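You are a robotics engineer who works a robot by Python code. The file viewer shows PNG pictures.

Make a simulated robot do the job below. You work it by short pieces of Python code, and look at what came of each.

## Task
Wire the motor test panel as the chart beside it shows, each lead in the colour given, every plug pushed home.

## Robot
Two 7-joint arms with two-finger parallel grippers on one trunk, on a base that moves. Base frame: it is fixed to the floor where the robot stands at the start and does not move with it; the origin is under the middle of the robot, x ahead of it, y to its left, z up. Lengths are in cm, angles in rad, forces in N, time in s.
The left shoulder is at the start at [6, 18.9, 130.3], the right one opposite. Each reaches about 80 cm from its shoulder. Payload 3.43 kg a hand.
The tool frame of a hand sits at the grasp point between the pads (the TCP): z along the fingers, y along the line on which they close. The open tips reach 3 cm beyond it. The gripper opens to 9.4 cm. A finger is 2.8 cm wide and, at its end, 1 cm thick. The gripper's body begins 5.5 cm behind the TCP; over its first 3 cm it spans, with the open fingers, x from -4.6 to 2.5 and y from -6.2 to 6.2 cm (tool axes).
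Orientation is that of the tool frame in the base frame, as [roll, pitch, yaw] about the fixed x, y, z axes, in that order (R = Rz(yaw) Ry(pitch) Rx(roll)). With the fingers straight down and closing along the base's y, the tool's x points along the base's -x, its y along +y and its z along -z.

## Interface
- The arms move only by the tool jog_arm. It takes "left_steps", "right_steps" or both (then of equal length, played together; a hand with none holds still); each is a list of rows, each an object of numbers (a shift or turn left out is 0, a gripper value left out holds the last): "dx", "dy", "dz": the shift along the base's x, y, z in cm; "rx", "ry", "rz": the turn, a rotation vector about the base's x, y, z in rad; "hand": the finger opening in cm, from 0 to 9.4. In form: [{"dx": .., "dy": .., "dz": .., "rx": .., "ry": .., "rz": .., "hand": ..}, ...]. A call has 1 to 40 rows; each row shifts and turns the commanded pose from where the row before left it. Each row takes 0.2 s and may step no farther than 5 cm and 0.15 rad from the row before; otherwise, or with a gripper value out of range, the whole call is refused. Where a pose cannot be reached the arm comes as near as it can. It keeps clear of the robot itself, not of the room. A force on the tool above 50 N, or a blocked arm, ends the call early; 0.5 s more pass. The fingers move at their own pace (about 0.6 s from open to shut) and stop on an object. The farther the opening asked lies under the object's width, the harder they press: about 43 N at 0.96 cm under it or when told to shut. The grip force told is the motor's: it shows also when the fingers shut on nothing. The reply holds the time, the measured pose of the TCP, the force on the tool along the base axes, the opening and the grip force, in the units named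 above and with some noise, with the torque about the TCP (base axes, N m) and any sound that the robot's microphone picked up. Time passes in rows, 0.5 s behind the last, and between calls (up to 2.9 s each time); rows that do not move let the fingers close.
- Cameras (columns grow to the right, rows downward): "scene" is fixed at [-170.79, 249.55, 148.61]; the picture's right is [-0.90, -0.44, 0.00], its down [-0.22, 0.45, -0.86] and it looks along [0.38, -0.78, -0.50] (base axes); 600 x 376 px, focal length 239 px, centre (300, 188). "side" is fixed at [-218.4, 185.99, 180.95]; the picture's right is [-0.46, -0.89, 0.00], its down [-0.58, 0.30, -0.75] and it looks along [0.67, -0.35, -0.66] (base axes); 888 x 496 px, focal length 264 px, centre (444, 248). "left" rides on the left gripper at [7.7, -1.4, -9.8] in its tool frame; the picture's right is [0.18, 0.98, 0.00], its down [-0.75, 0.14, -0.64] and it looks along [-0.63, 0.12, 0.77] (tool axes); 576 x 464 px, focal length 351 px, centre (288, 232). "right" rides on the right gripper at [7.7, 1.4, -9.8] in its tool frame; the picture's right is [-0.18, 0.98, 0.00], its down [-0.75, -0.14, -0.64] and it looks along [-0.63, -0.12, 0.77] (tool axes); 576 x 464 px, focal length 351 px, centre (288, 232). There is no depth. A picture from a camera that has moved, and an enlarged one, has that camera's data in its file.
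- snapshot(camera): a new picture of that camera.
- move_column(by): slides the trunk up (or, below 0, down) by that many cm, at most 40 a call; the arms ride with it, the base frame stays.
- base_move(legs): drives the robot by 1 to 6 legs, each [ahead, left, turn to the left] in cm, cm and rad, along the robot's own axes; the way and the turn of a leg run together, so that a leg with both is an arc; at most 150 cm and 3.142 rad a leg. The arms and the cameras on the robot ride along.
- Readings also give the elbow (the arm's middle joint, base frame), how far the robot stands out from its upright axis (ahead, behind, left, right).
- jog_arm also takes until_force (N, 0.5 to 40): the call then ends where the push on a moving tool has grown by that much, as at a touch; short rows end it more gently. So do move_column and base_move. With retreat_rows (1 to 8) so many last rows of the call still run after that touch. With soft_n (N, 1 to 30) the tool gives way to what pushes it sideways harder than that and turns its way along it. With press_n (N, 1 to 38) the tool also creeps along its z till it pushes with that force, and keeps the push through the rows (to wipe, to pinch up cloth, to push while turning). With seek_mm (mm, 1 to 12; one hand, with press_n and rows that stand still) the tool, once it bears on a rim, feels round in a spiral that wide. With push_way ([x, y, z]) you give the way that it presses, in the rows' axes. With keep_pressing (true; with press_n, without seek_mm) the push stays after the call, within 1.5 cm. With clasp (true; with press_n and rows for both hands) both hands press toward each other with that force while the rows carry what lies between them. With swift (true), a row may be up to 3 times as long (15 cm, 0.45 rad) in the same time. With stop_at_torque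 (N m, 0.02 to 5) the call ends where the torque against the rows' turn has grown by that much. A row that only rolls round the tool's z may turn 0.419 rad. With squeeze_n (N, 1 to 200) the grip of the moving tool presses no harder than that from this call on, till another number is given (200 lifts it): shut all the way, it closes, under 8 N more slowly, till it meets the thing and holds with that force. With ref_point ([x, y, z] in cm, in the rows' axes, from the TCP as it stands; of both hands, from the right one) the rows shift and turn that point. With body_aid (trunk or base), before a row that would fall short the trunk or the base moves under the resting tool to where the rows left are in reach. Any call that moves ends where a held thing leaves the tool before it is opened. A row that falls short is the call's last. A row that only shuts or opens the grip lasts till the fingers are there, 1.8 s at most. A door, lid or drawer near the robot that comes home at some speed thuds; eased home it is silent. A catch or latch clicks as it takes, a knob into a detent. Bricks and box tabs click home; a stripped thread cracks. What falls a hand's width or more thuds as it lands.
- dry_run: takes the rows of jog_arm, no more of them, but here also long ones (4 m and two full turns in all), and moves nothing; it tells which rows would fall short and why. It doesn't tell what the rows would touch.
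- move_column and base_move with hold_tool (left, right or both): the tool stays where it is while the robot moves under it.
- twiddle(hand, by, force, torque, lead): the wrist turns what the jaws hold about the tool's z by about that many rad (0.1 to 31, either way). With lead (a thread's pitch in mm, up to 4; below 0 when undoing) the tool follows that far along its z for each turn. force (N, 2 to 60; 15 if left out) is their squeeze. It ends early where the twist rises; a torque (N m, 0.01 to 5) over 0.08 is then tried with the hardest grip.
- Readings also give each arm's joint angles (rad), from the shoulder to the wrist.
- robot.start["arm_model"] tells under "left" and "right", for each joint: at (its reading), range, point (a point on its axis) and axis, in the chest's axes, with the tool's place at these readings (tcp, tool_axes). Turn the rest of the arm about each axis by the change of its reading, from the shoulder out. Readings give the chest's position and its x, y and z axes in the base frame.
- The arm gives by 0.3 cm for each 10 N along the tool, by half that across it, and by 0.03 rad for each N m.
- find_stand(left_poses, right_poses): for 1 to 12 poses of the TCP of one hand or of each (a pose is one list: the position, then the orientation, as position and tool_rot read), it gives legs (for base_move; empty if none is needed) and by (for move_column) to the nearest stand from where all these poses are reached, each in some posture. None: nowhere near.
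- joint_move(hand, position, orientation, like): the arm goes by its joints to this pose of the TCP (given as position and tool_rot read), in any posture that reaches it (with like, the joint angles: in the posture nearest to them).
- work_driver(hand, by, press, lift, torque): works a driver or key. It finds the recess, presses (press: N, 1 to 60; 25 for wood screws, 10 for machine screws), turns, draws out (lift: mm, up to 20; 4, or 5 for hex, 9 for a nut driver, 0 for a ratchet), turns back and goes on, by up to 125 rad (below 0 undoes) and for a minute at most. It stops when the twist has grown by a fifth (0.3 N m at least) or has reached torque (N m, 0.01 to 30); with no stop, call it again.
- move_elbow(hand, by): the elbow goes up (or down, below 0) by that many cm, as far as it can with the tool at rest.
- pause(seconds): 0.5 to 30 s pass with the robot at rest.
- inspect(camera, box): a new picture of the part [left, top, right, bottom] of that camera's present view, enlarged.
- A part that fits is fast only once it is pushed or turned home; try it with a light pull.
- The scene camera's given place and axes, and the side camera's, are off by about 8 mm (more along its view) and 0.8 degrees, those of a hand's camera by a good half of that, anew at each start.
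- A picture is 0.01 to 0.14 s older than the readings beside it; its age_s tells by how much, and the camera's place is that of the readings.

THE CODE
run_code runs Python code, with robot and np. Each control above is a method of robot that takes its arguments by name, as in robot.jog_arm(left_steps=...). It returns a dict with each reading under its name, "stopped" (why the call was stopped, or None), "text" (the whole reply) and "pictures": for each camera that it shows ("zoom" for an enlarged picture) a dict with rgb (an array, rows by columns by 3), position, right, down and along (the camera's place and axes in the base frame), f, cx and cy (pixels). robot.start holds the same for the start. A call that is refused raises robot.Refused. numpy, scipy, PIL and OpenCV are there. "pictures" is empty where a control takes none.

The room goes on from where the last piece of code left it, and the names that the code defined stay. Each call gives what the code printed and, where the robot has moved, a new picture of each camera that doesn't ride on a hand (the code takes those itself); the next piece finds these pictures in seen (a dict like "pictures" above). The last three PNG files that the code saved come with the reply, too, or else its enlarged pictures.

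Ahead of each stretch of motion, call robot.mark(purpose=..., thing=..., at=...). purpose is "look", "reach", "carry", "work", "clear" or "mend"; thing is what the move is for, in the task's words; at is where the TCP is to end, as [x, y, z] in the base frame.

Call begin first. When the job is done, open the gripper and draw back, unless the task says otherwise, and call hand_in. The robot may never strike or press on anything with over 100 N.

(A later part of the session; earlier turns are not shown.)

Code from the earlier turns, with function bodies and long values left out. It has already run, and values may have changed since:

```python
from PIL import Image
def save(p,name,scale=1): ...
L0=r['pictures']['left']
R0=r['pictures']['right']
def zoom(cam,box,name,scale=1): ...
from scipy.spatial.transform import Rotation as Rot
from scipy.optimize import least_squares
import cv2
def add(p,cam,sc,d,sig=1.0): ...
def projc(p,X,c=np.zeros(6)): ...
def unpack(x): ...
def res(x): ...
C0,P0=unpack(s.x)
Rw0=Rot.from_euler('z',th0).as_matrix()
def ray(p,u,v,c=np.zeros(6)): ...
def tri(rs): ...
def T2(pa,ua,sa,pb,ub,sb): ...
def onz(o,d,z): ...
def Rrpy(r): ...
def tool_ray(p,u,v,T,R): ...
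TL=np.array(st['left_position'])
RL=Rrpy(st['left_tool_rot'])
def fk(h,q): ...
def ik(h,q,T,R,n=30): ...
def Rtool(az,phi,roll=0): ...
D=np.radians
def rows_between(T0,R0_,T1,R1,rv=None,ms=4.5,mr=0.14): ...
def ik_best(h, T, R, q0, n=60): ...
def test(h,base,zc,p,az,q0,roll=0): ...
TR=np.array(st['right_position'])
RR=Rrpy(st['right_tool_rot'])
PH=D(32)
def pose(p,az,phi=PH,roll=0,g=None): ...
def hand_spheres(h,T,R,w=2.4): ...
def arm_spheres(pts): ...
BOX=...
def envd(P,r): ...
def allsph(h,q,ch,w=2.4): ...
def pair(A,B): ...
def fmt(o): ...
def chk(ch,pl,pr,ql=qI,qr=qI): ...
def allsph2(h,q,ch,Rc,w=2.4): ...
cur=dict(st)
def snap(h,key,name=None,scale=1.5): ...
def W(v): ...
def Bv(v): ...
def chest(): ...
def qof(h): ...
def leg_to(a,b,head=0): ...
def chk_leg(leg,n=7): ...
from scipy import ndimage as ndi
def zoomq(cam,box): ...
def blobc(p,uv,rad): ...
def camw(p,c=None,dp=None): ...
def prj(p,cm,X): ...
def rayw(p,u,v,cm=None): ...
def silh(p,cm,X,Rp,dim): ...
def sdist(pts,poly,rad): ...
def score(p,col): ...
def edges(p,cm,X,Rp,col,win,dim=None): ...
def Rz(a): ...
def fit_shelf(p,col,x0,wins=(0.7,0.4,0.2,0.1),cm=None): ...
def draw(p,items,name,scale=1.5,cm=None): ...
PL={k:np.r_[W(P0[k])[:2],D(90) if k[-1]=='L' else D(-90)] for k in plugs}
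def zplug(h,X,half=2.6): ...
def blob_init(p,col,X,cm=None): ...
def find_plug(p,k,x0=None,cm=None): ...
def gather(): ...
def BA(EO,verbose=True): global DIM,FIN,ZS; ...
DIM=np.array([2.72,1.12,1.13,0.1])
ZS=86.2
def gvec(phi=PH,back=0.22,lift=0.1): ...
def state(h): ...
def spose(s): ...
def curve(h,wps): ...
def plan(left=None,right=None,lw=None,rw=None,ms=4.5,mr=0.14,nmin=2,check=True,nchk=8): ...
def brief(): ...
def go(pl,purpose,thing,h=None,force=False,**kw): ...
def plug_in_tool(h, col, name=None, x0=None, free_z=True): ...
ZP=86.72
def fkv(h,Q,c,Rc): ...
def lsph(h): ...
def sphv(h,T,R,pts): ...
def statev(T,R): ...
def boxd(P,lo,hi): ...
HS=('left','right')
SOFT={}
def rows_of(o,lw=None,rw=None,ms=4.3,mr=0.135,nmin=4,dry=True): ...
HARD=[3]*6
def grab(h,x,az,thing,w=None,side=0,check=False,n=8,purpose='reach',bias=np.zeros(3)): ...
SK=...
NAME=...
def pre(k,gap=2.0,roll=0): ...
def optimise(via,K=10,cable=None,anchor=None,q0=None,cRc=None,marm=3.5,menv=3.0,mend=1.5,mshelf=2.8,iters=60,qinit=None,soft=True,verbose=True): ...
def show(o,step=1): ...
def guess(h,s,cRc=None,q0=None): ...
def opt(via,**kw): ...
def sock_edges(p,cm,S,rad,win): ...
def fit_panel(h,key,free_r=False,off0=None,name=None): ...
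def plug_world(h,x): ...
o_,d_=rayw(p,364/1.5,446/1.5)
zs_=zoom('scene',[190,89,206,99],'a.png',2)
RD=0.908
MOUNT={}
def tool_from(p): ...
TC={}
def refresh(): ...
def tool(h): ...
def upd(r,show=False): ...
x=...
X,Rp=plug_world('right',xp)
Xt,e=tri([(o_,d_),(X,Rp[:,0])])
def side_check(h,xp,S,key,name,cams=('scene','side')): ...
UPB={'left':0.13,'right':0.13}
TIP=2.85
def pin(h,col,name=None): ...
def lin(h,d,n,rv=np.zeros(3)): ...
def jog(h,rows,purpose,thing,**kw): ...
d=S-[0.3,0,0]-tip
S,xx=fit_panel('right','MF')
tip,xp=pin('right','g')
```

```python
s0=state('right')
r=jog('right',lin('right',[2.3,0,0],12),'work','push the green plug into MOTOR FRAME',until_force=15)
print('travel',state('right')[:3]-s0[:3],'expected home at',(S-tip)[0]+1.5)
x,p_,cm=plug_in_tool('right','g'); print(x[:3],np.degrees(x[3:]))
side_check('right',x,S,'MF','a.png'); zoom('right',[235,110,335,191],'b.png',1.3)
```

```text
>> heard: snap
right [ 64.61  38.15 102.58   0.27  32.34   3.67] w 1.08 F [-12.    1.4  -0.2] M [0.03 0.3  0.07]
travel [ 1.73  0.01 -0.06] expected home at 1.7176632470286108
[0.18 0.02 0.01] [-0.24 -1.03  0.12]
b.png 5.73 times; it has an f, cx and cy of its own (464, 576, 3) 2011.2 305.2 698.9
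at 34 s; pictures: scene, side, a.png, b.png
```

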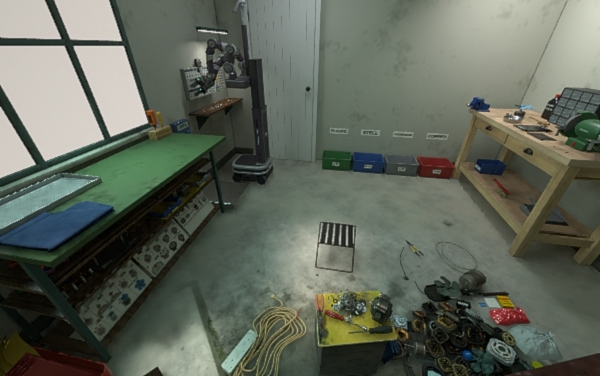

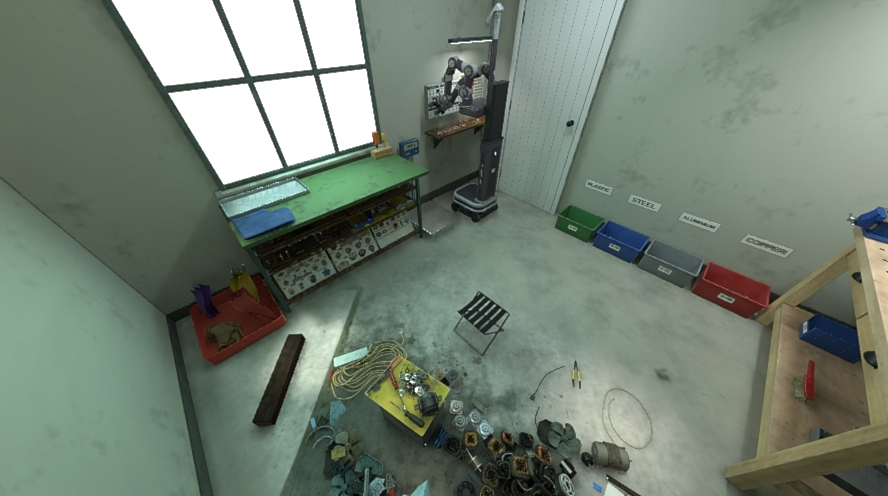

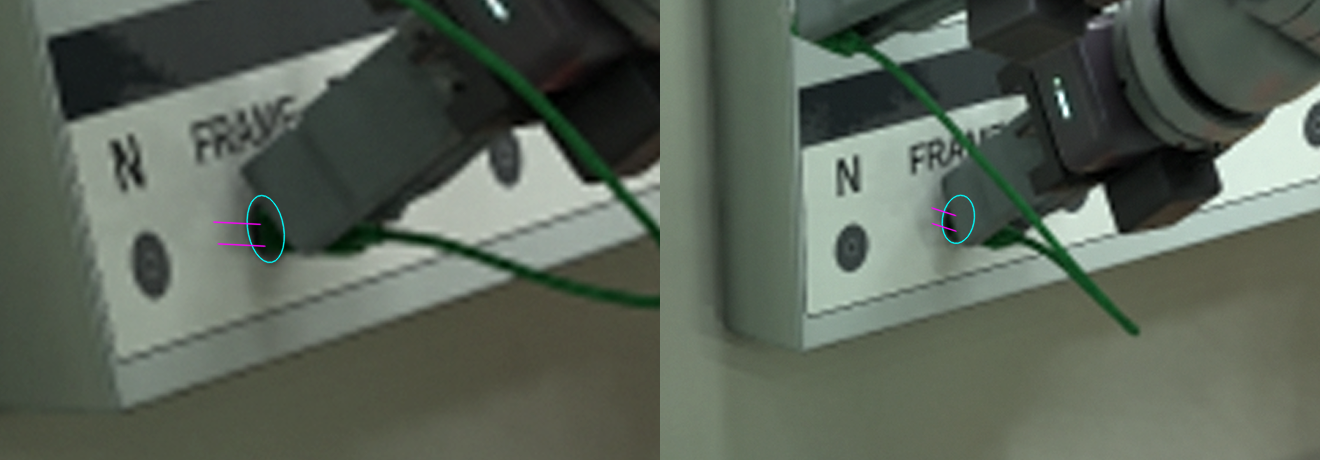

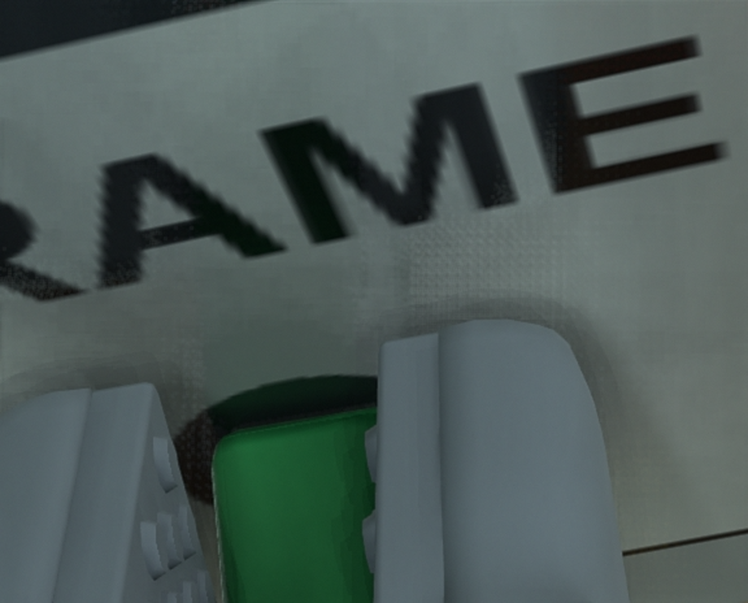

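```python
s1=state('right')
r=jog('right',lin('right',[-0.72,0,0],2)+[{},{},{}],'work','light pull on the green plug in MOTOR FRAME')
print(state('right')[:3]-s1[:3]); print(r['text'][-400:]); zoom('right',[235,110,335,191],'b.png',1)
```

```text
right [ 64.76  38.12 102.58   0.24  31.71   3.96] w 1.08 F [0.5 3.3 1.4] M [ 0.08 -0.08  0.12]
[ 0.15 -0.03  0.  ]
0.749, 2.58]
right_elbow: [26.69, 31.58, 136.81]
right joints allow a turn about the tool's z of: [0.698, -5.934]
trunk travel left (down, up): [-87.6, 11.4]
robot x, y, heading: [7.42, 26.52, 0.288]
stands out: [51.5, 26.1, 31.8, 27.9]
chest position: [7.52, 26.6, 130.37]
chest axes: [[0.9593, 0.2824, -0.001], [-0.2824, 0.9593, -0.0016], [0.0005, 0.0018, 1.0]]
stops so far: 1, the hardest at 58 N
b.png 5.73 times; it has an f, cx and cy of its own (464, 576, 3) 2011.2 305.2 698.9
at 35 s; pictures: scene, side, b.png
```

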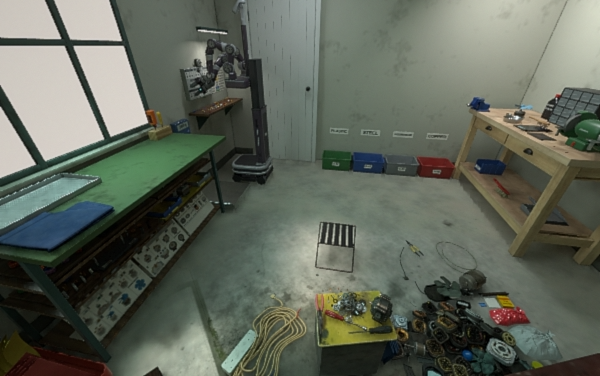

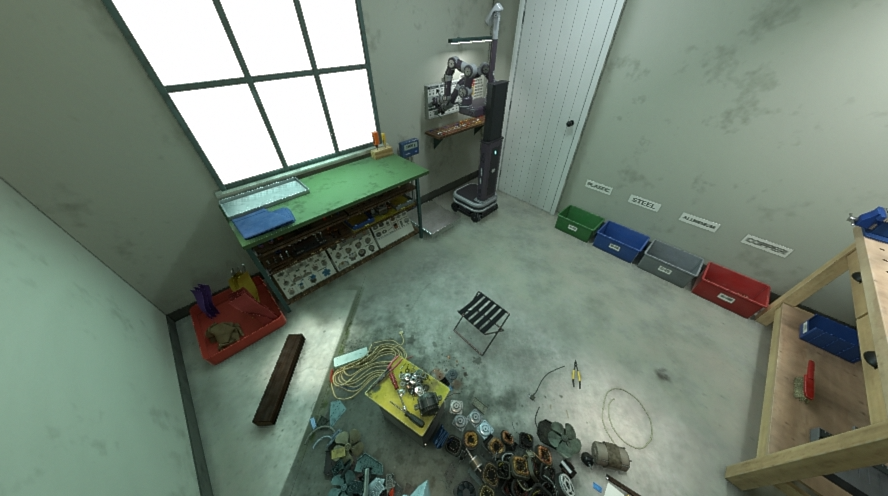

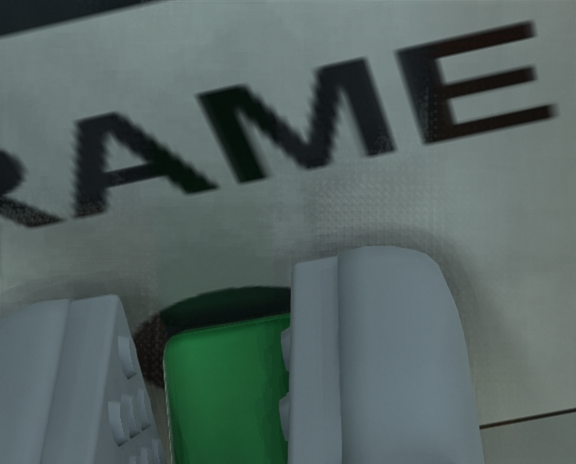

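```python
r=jog('right',lin('right',[-0.25,0,0],2)+[{},{}],'work','light pull on the green plug in MOTOR FRAME')
print(state('right')[:3]-s1[:3]); zoom('right',[235,110,335,191],'b.png',1)
```

```text
right [ 64.57  38.08 102.63   0.31  31.59   3.89] w 1.08 F [ 6.6  2.8 -0.2] M [ 0.01 -0.1   0.07]
[-0.04 -0.07  0.05]
b.png 5.73 times; it has an f, cx and cy of its own (464, 576, 3) 2011.2 305.2 698.9
at 36 s; pictures: scene, side, b.png
```

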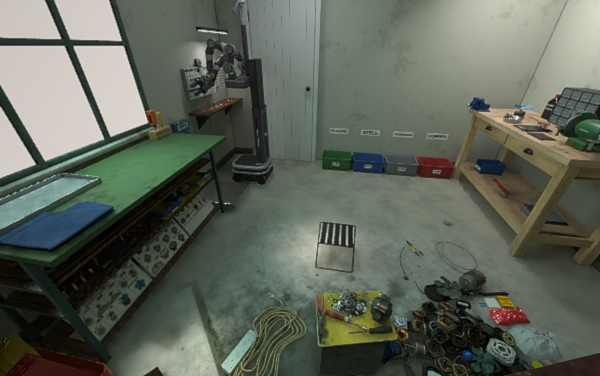

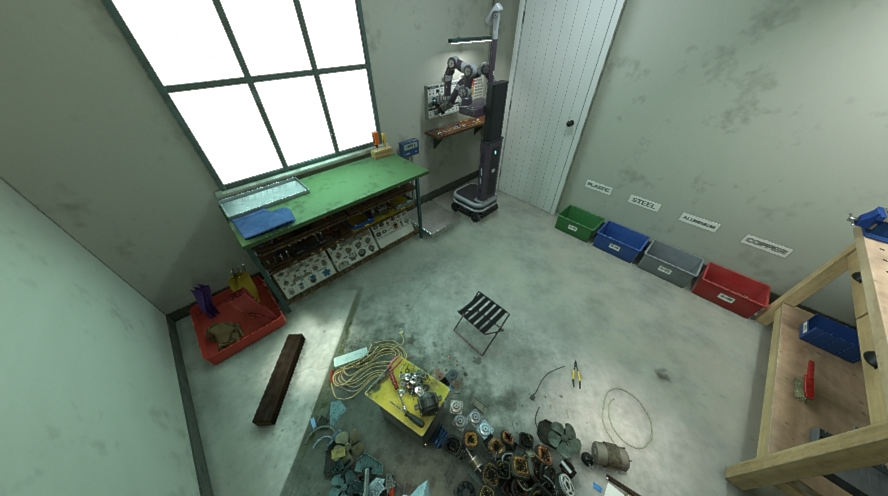

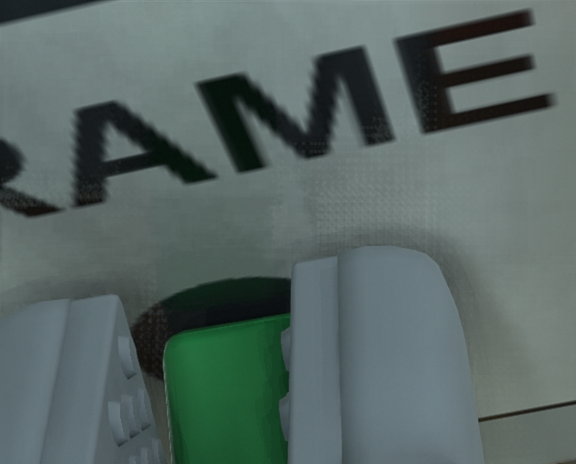

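```python
SOFF=np.array([-0.26,0.32,0.3])
def pre(k,gap=2.0,roll=0): return np.r_[SK[k]+SOFF-[2.95+gap,0,0.08],0,32,roll]
def back(h,d,up=0.45): s=state(h); ro=D(s[5]); return s+[-d,-np.sin(ro)*d*up,np.cos(ro)*d*up,0,0,0]
sl=state('left')
o=opt({'left':[(2,sl,[.1,.1,.1,.02,.02,.02]),(9,pre('SE',3.2),[.1,.1,.1,.05,.05,0]),(10,pre('SE',1.3,25),[3,3,3,3,3,.02])],
       'right':[(1,back('right',2.2),[.5,.6,.5,.2,.2,.2]),(2,back('right',5),[.2,.3,.2,.1,.1,.1]),(10,[54,12,100,-45,38,0],[.05,.04,.05,.02,.02,.01])]},K=10)
show(o); pl=rows_of(o)
```

```text
costs [np.float64(0.51), np.float64(0.51), np.float64(0.51)] {'l-panel': (1.7, 10), 'r-panel': (1.2, 1), 'arms': (3.5, 2)} 
   left end [ 61.8  44.2 121.9  -0.   32.   19.7] q [-0.13 -0.12  0.64  2.26  0.46 -0.71  2.56]
   right end [ 54.7  18.4 100.9 -27.1  35.6  -0.6] q [-0.9   0.18  1.51  1.2   1.57 -0.93  2.82]
[[ 59  51 113  -1  28  21  62  38 104   0  32   4   4]
 [ 59  51 114   0  29  21  60  38 105   0  32   4   4]
 [ 59  50 114   0  30  21  59  36 105  -3  32   4   4]
 [ 59  50 116   0  30  21  58  34 104  -5  33   3   4]
 [ 59  49 117   0  31  21  57  32 104  -9  33   3   5]
 [ 60  47 118   0  31  21  56  29 103 -12  34   2   6]
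 [ 60  46 119   0  31  21  56  27 103 -16  34   2   7]
 [ 60  45 120   0  31  20  56  24 102 -20  35   1   8]
 [ 61  45 121   0  32  20  55  21 102 -23  35   0   8]
 [ 62  44 122   0  32  20  55  18 101 -27  36  -1   9]]
n 8 every row is in reach
at 36 s; pictures: scene, side
```

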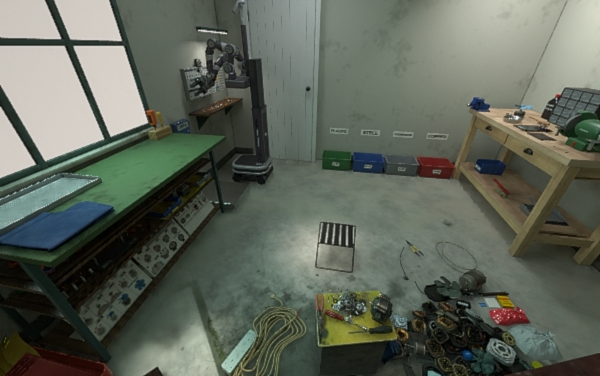

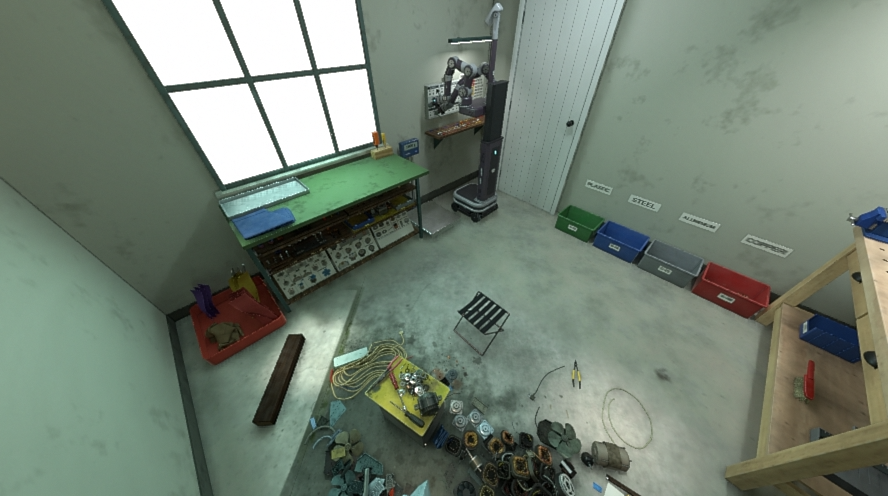

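```python
def release(h,thing,push=0.45,w=2.6):
    robot.mark(purpose='clear',thing=thing,at=[float(v) for v in Bv(tool(h)[0])])
    return (lin(h,[push,0,0],1)+[{}] if push else [])+[dict(hand=w)]
def with_release(pl,h,rows):
    for k in pl['rows']: pl['rows'][k]=(rows if k.startswith(h) else [{} for _ in rows])+pl['rows'][k]
    return pl
pl=with_release(pl,'right',release('right','green plug in MOTOR FRAME'))
go(pl,'carry','green plug to SUPPLY E','left')
S,xx=fit_panel('left','SE'); tip,xp=pin('left','g'); print(xp[:3],np.degrees(xp[3:]),'socket-tip',S-tip)
side_check('left',xp,S,'SE','a.png'); snap('left','L8','l.png',1.2); zoom('scene',[176,60,226,112],'b.png',2)
```

```text
left [ 61.56  44.12 122.04  -0.33  32.1   19.85] w 1.1 F [-0.5 -0.2 -0.6] q [-0.13 -0.29  0.86  2.11  0.5  -0.62  2.49]
right [ 54.91  18.43 101.02 -27.14  35.85  -1.  ] w 2.58 F [-1.   0.2  0.1] q [-0.89  0.2   1.48  1.2   1.58 -0.92  2.8 ]
panel off [-0.41  0.38  0.28] sd [0.01 0.   0.01] r 0.909 rot [0.05 0.15] [('SE', 40, 0.029), ('SN', 40, 0.005), ('SL', 40, 0.02), ('CA', 40, 0.006), ('CB', 40, 0.022), ('MF', 28, 0.021), ('MR', 40, 0.012), ('MS', 40, 0.004)]
[ 0.03 -0.01 -0.03] [ 0.02  0.62 -0.06] socket-tip [ 1.56  0.16 -0.22]
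b.png 7.23 times; it has an f, cx and cy of its own (376, 600, 3) 1729.5 1015.8 925.5
at 39 s; pictures: scene, side, a.png, l.png, b.png
```

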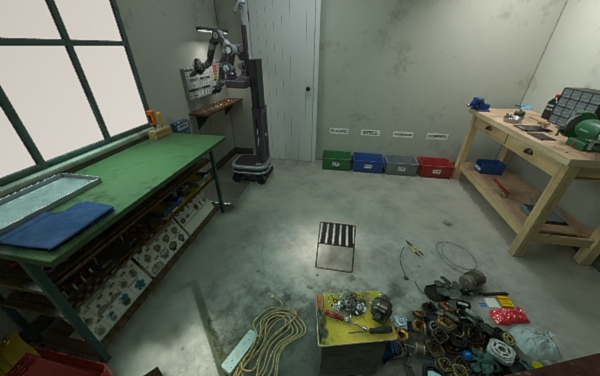

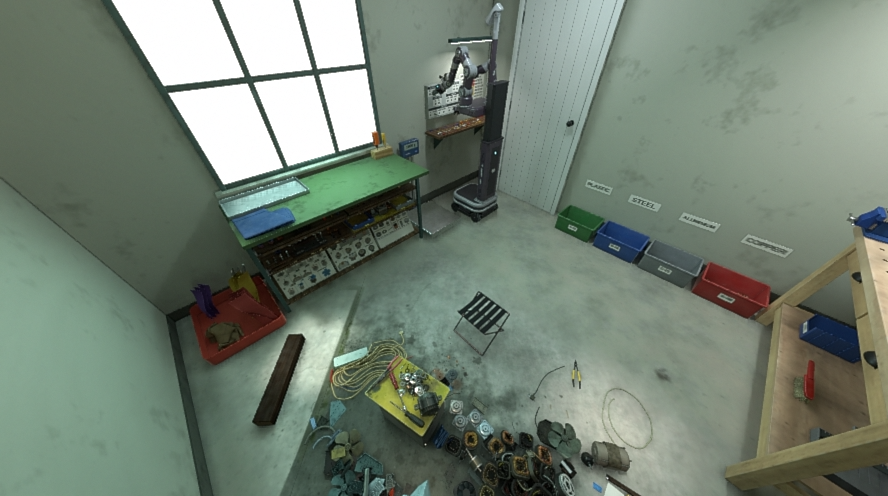

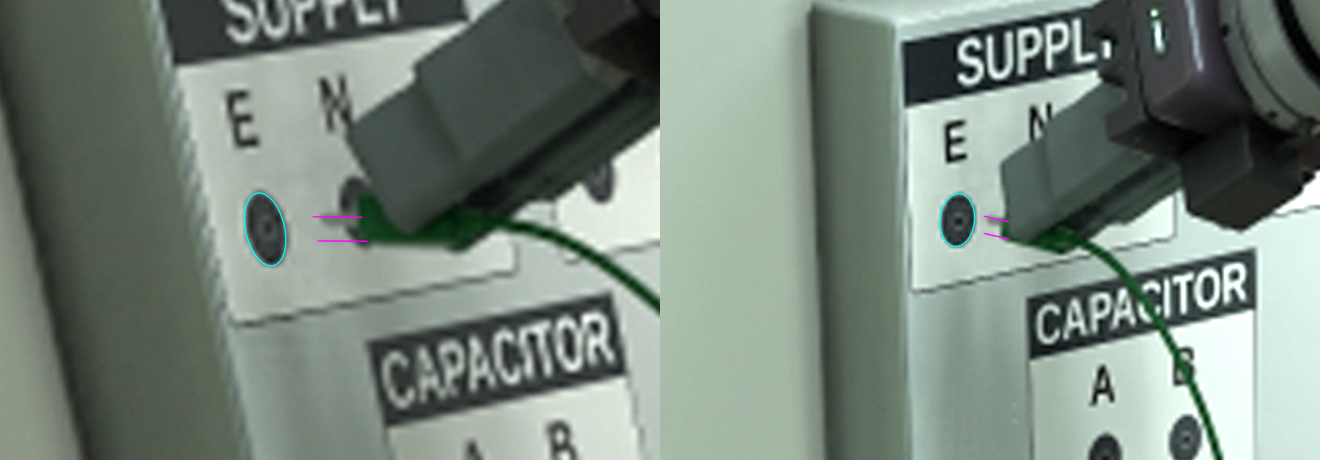

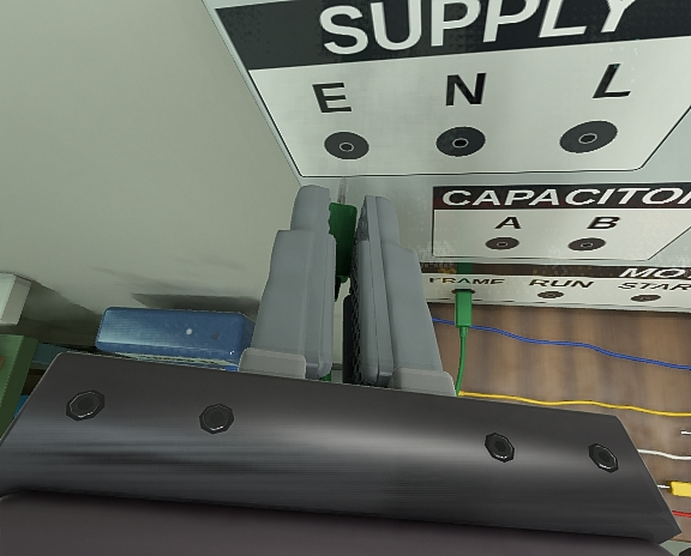

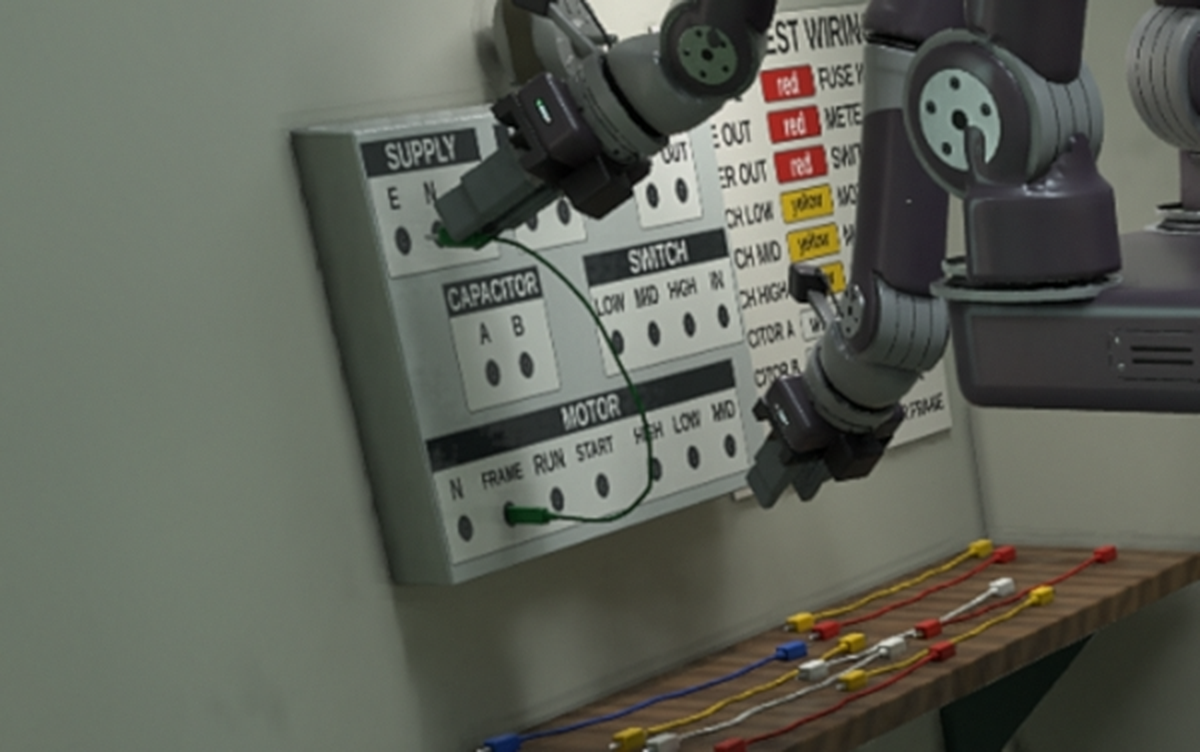

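```python
def fit_panel(h,key,off0=None,rowonly=True):
    full=robot.snapshot(camera=h)['pictures'][h]; full['hand']=h; cm=camw(full); off=np.array(SOFF if off0 is None else off0,float); pics=[]
    for k in SK:
        uv,z=prj(full,cm,SK[k]+off); u,v=uv[0]
        if z[0]>3 and 8<u<568 and 5<v<290 and (not rowonly or abs(SK[k][2]-SK[key][2])<1) and k not in DONE:
            u=np.clip(u,50,526); v=np.clip(v,41,423); pics.append((k,zoomq(h,[u-50,v-40,u+50,v+40])))
    p=dict(pics)[key]; g=ndi.gaussian_filter(p['rgb'].astype(float).max(2),2); m=ndi.binary_fill_holes(g<0.55*np.percentile(g,70)); m=ndi.binary_opening(m,iterations=25); lab,n=ndi.label(m)
    if n:
        cen=np.array(ndi.center_of_mass(m,lab,range(1,n+1)))[:,::-1]+.5; dd=np.linalg.norm(cen-prj(p,cm,SK[key]+off)[0][0],axis=1); i=dd.argmin()
        if dd[i]<70: o_,d_=rayw(p,*cen[i],cm); X=o_+d_*(66.3+off[0]-o_[0])/d_[0]; off=X-SK[key]
    x=np.r_[off,RD,0,0,0]; pri=x.copy()
    def resk(y,k,p,pts):
        Rr=Rot.from_rotvec(y[4:]).as_matrix(); S=SK[key]+y[:3]+Rr@(SK[k]-SK[key]); d=np.c_[(pts[:,0]-p['cx'])/p['f'],(pts[:,1]-p['cy'])/p['f'],np.ones(len(pts))]@cm[1].T; n=Rr[:,0]
        X=cm[0]+d*(((S-cm[0])@n)/(d@n))[:,None]; return np.linalg.norm(X-S,axis=1)-y[3]
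    for win in(0.42,0.3,0.2):
        Rr=Rot.from_rotvec(x[4:]).as_matrix()
        E=[(k,p,sock_edges(p,cm,SK[key]+x[:3]+Rr@(SK[k]-SK[key]),x[3],win)) for k,p in pics]; E=[e for e in E if len(e[2])>=8]
        def f(y):
            e=np.concatenate([resk(y,*q) for q in E])/(0.02 if win<0.4 else 0.08); return np.r_[np.sign(e)*np.sqrt(np.log1p(e*e)),(y[0]-pri[0])/0.12,(y[3]-RD)/0.003,y[4:]/0.002]
        s=least_squares(f,x); x=s.x
    sd=np.sqrt(np.diag(np.linalg.inv(s.jac.T@s.jac)))
    print('panel off',x[:3],'sd',sd[:3],'rot',np.degrees(x[4:]),[(q[0],len(q[2]),round(float(np.median(np.abs(resk(x,*q)))),3)) for q in E]); return SK[key]+x[:3],x
DONE={'MF':'g'}; CN=dict(g='green',b='blue',y='yellow',w='white',r='red')
def measure(h,col,key,name=None):
    S,xx=fit_panel(h,key); tip,xp=pin(h,col,name); d=S-tip; print('in hand',xp[:3],np.degrees(xp[3:]),'socket-tip',d); return S,tip,xp,d
def push(h,col,key,d,F=13):
    gap=d[0]; a1=max(0,gap-0.55); s0=state(h); n=int(np.ceil((gap-a1+2.6)/0.2))
    rows=lin(h,[a1*0.7,d[1],d[2]],2)+lin(h,[a1*0.3,0,0],1)+lin(h,[n*0.2,0,0],n)
    r=jog(h,rows,'work','push the %s plug into %s'%(CN[col],NAME[key]),until_force=F); tr=state(h)[0]-s0[0]-gap
    snapd='snap' in r['text']; print('went in',round(tr,2),'snap',snapd); return snapd,tr
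def tug(h,col,key):
    r=jog(h,lin(h,[-0.9,0,0],8)+lin(h,[0.3,0,0],1)+[{}],'work','light pull on the %s plug in %s'%(CN[col],NAME[key]),until_force=3,retreat_rows=2)
    return r
S,tip,xp,d=measure('left','g','SE')
ok,tr=push('left','g','SE',d); zoom('left',[240,110,340,191],'b.png',1)
```

```text
panel off [-0.33  0.37  0.16] sd [0.01 0.   0.01] rot [-0.05  0.1   0.14] [('SE', 40, 0.005), ('SN', 40, 0.003), ('SL', 40, 0.004)]
in hand [ 0.01 -0.01 -0.01] [ 0.01 -0.38  0.22] socket-tip [ 1.62  0.14 -0.34]
  >> heard: snap
  >> stopped in row 18 (left hand): the force on the tool changed by as much as was asked; the commanded pose now lies on the row's line, as far along as the tool got
left [ 64.65  44.1  121.91  -0.2   31.83  19.88] w 1.1 F [-5.1 -2.   3.2] M [ 0.02 -0.03  0.  ]
went in 1.47 snap True
b.png 5.73 times; it has an f, cx and cy of its own (464, 576, 3) 2011.2 276.5 698.9
at 43 s; pictures: scene, side, b.png
```

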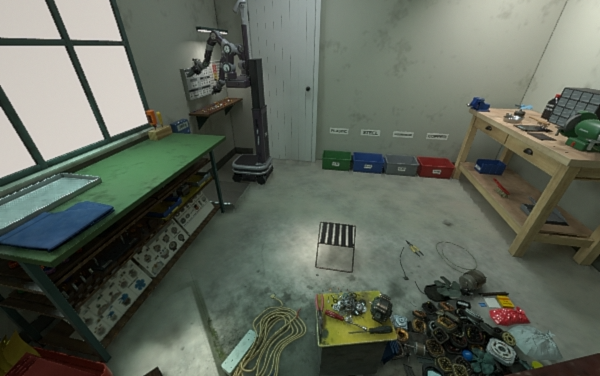

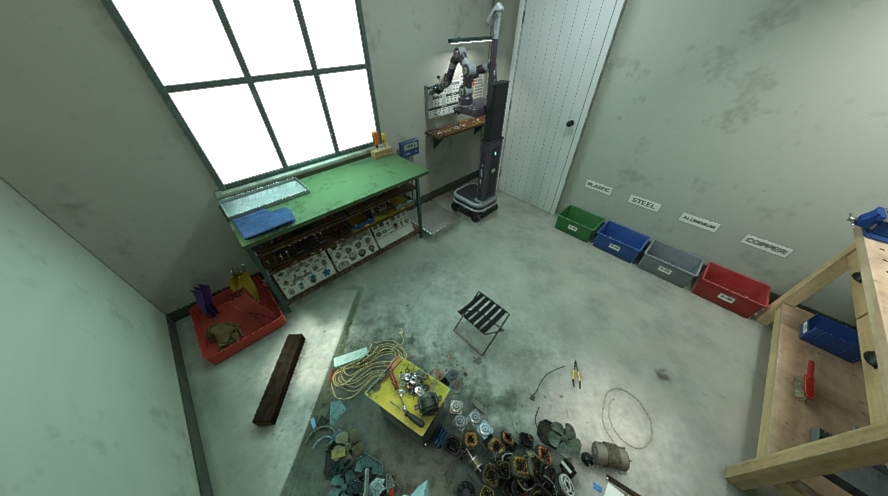

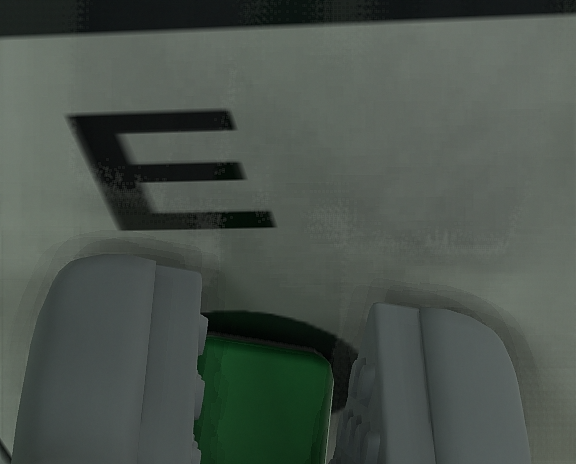

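```python
def tug(h,col,key):
    F=-W(cur[h+'_ft_force'])[0]; d=max(0.15,(F+3.5)/19.)
    r=jog(h,lin(h,[-d,0,0],2)+[{},{}],'work','light pull on the %s plug in %s'%(CN[col],NAME[key]))
    Fp=W(cur[h+'_ft_force'])[0]; print('pull',round(Fp,1)); return Fp
Fp=tug('left','g','SE'); zoom('left',[240,110,340,191],'b.png',1); DONE['SE']='g'
snap('right','R9','r.png',1.3)
print({k:PL[k].round(2) for k in('bL','bR','yAL','yAR','wAL','wAR')})
```

```text
left [ 64.63  44.24 121.83  -0.14  31.58  19.88] w 1.1 F [-0.2 -0.3  3.7] M [ 0.01 -0.16 -0.03]
pull -0.2
b.png 5.73 times; it has an f, cx and cy of its own (464, 576, 3) 2011.2 276.5 698.9
{'bL': array([67.83, 42.62,  1.44]), 'bR': array([62.92,  6.81, -3.42]), 'yAL': array([59.38, 39.09,  1.58]), 'yAR': array([59.42,  2.83, -1.57]), 'wAL': array([55.91, 40.22,  1.55]), 'wAR': array([56.96,  3.95, -4.73])}
at 44 s; pictures: scene, side, b.png, r.png
```

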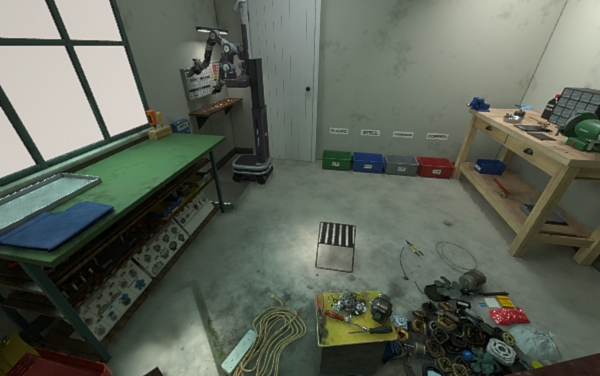

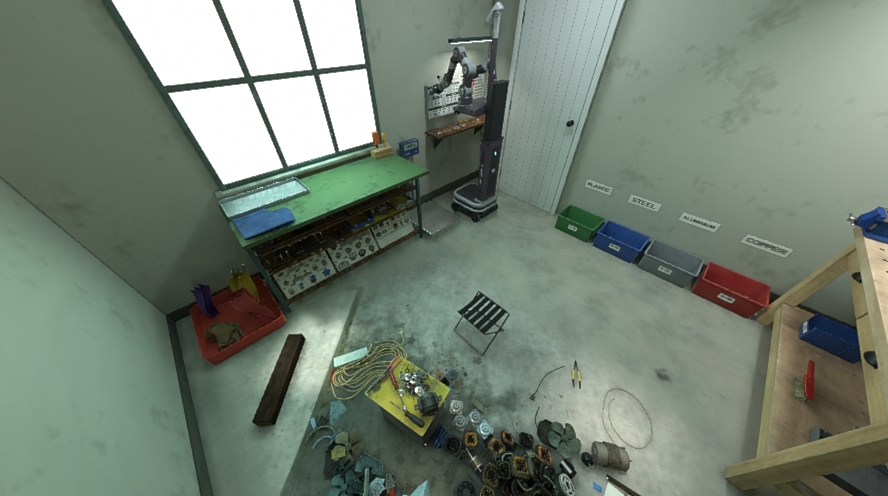

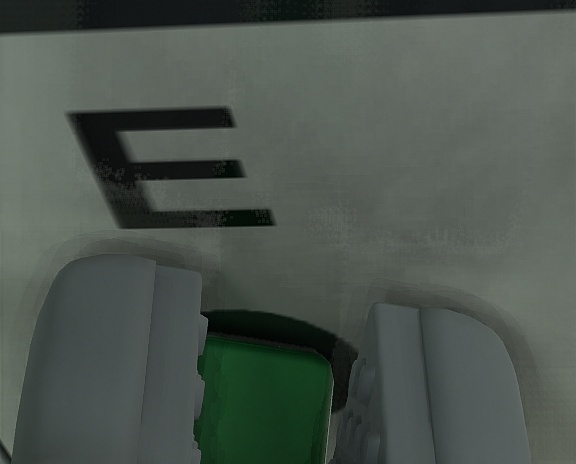

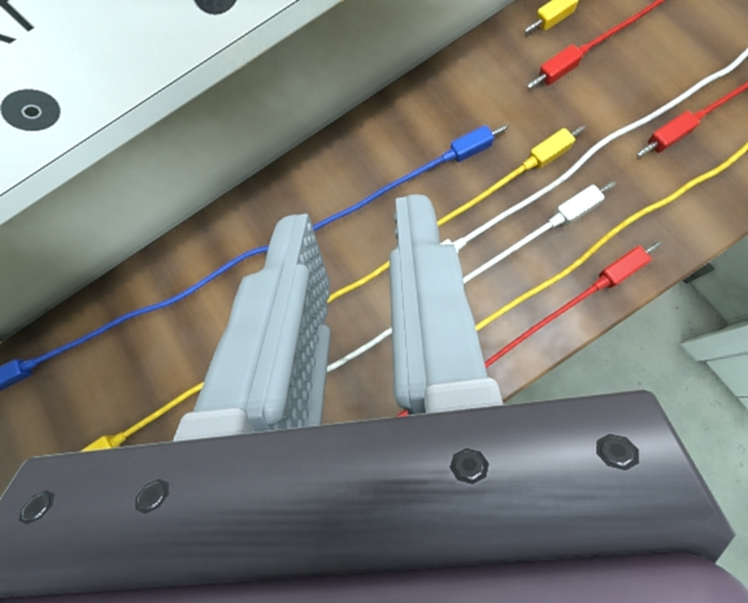

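```python
jog('left',lin('left',[-0.15,0,0],1)+[{},{}],'work','light pull on the green plug in SUPPLY E')
def tug(h,col,key):
    F=-W(cur[h+'_ft_force'])[0]; d=max(0.3,F/21.+0.34)
    r=jog(h,lin(h,[-d,0,0],2)+[{},{}],'work','light pull on the %s plug in %s'%(CN[col],NAME[key]))
    Fp=W(cur[h+'_ft_force'])[0]; print('pull',round(Fp,1)); return Fp
for k in PL:
    if abs((PL[k][2]-(D(90) if k[-1]=='L' else D(-90))))>0.3: PL[k]=np.r_[W(P0[k])[:2]+[0,0.3],D(90) if k[-1]=='L' else D(-90)]
pz=zoomq('right',[320,60,540,240])
for k in('bR','yAR','wAR','rAR'):
    f=find_plug(pz,k); PL[k]=f[0]; print(k,f[0][:2],np.degrees(f[0][2]).round(1),len(f[1]))
BOX['panel']=([66.0,-0.7,99.3],[72,46.9,129]); BOX['wall']=([70.9,-60,0],[90,200,250])
SOFT['green']=([51.5,37,100],[66,45,120])
xb=PL['bR']
o=opt({'left':[(1,back('left',2.2),[.5,.6,.5,.2,.2,.2]),(2,back('left',5),[.2,.3,.2,.1,.1,.1]),(10,[50,48,120,35,45,15],[.05,.04,.04,.02,.01,.01])],
       'right':[(10,[xb[0]-0.6,xb[1]+0.8,ZP+3,-79,32,0],HARD)]},K=10)
show(o); pl=rows_of(o,rw=(0,3.0))
```

```text
left [ 64.51  44.27 121.76  -0.31  31.56  20.02] w 1.1 F [ 2.3 -1.7  4. ] M [ 0.01 -0.23 -0.05]
bR [62.96  6.67] -98.1 57
yAR [59.44  2.78] -90.2 57
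wAR [55.18  3.93] -93.8 53
rAR [50.39  4.48] -90.3 57
costs [np.float64(0.52), np.float64(0.52), np.float64(0.52)] {'l-panel': (0.9, 1), 'l-green': (-0.1, 10), 'r-panel': (1.1, 10), 'arms': (5.9, 4)} 
   left end [ 51.9  46.9 120.6  22.9  31.   21.6] q [-0.46 -0.15  0.69  2.42  1.17 -0.99  2.52]
   right end [ 62.3   7.5  89.7 -78.9  32.    0. ] q [-0.52  1.29  0.76  0.59  2.13 -1.24  2.64]
[[ 62  44 123   0  32  20  56  17 100 -32  35  -1   8]
 [ 60  44 124   1  32  20  56  16  99 -38  35  -2   7]
 [ 59  44 124   3  31  21  57  15  97 -43  34  -2   6]
 [ 57  44 123   6  31  21  58  14  96 -48  34  -2   6]
 [ 57  44 123   9  31  21  59  13  95 -53  33  -2   6]
 [ 56  45 122  12  31  21  59  12  94 -58  32  -2   6]
 [ 55  45 122  15  31  21  60  11  93 -63  32  -1   7]
 [ 54  46 121  17  31  21  61  10  92 -68  32  -1   8]
 [ 53  46 121  20  31  21  61   9  91 -74  32   0   9]
 [ 52  47 121  23  31  22  62   7  90 -79  32   0  10]]
n 9 every row is in reach
at 45 s; pictures: scene, side, 199_zoom.png
```

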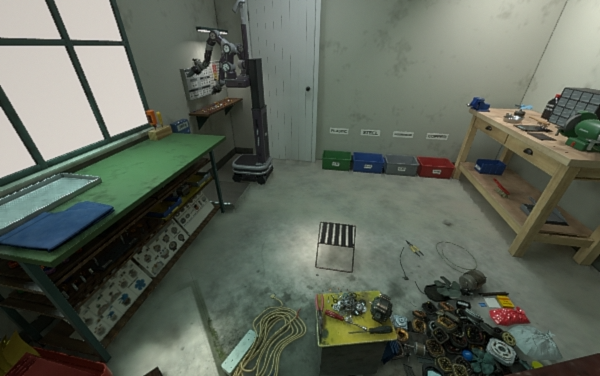

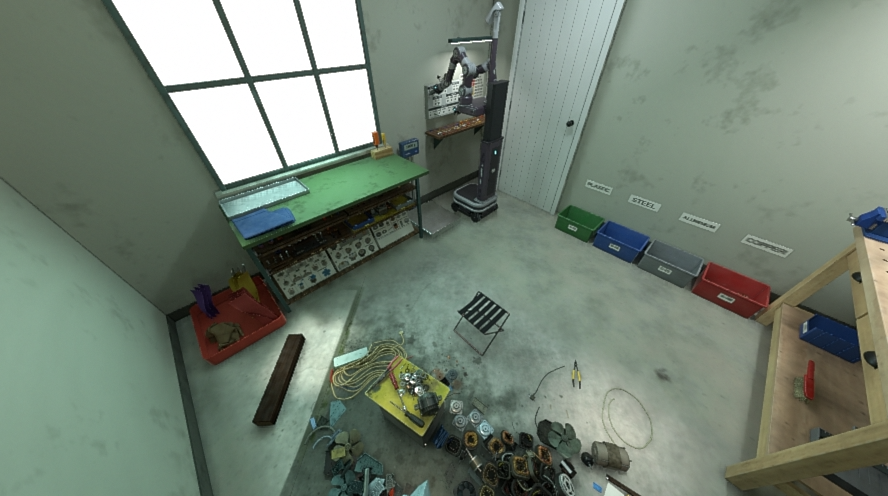

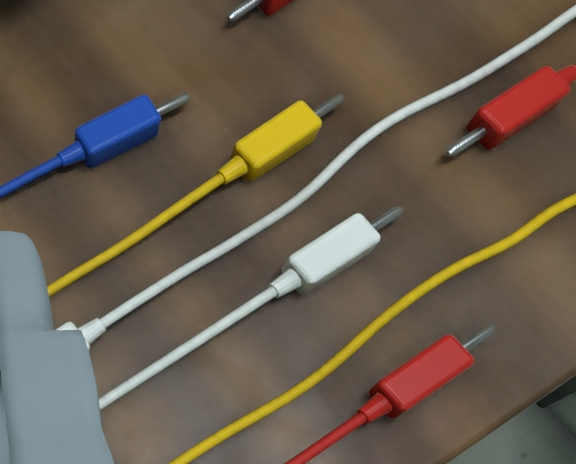

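```python
o=opt({'left':[(1,back('left',2.2),[.5,.6,.5,.2,.2,.2]),(2,back('left',5),[.2,.3,.2,.1,.1,.1]),(10,[50,48,121,35,45,15],[.05,.04,.04,.02,.01,.01])],
       'right':[(10,[xb[0]-0.4,xb[1]+0.7,ZP+2.3,-79,32,0],HARD)]},K=10,mshelf=2.2)
assert o['cost']<1.5
pl=with_release(rows_of(o,rw=(0,3.2)),'left',release('left','green plug in SUPPLY E',0.3))
go(pl,'reach','blue lead, right plug','right')
def look_plug(h,k,name='a.png'):
    p=zplug(h,np.r_[PL[k][:2],ZP],3.5); f=find_plug(p,k); PL[k]=f[0]; print(k,f[0][:2],np.degrees(f[0][2]).round(1),len(f[1]),round(f[3],3))
    if name: draw(p,[(np.r_[f[0][:2],ZS+DIM[2]/2],Rz(f[0][2]),f[1])],name,1.0)
    return f[0]
xb=look_plug('right','bR')
zs1=zoom('scene',[176,60,226,116],'b.png',2); zs2=zoom('side',[420,76,490,132],'c.png',1.5)
```

```text
costs [np.float64(0.38), np.float64(0.38), np.float64(0.38)] {'l-panel': (0.9, 1), 'l-green': (0.4, 10), 'r-panel': (1.4, 10), 'r-shelf': (2.3, 10), 'arms': (5.9, 4)} 
   left end [ 52.   46.9 121.3  23.7  30.1  22.4] q [-0.48 -0.15  0.67  2.42  1.21 -1.01  2.48]
   right end [ 62.6   7.4  89.  -79.   32.    0. ] q [-0.52  1.33  0.73  0.57  2.13 -1.24  2.63]
n 9 every row is in reach
left [ 51.99  47.03 121.28  23.87  30.43  22.18] w 2.58 F [-0.2 -0.9  0.2] q [-0.47 -0.27  0.81  2.34  1.25 -0.98  2.41]
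right [ 62.42   7.27  88.94 -78.94  31.7   -0.13] w 3.18 F [ 0.3  0.1 -0.2] q [-0.52  1.32  0.81  0.47  2.14 -1.26  2.6 ]
bR [62.98  6.81] -98.1 50 0.002
b.png 6.71 times; it has an f, cx and cy of its own (376, 600, 3) 1606.0 964.7 859.4
c.png 8.86 times; it has an f, cx and cy of its own (496, 888, 3) 2339.4 346.6 1523.4
at 48 s; pictures: scene, side, a.png, b.png, c.png
```

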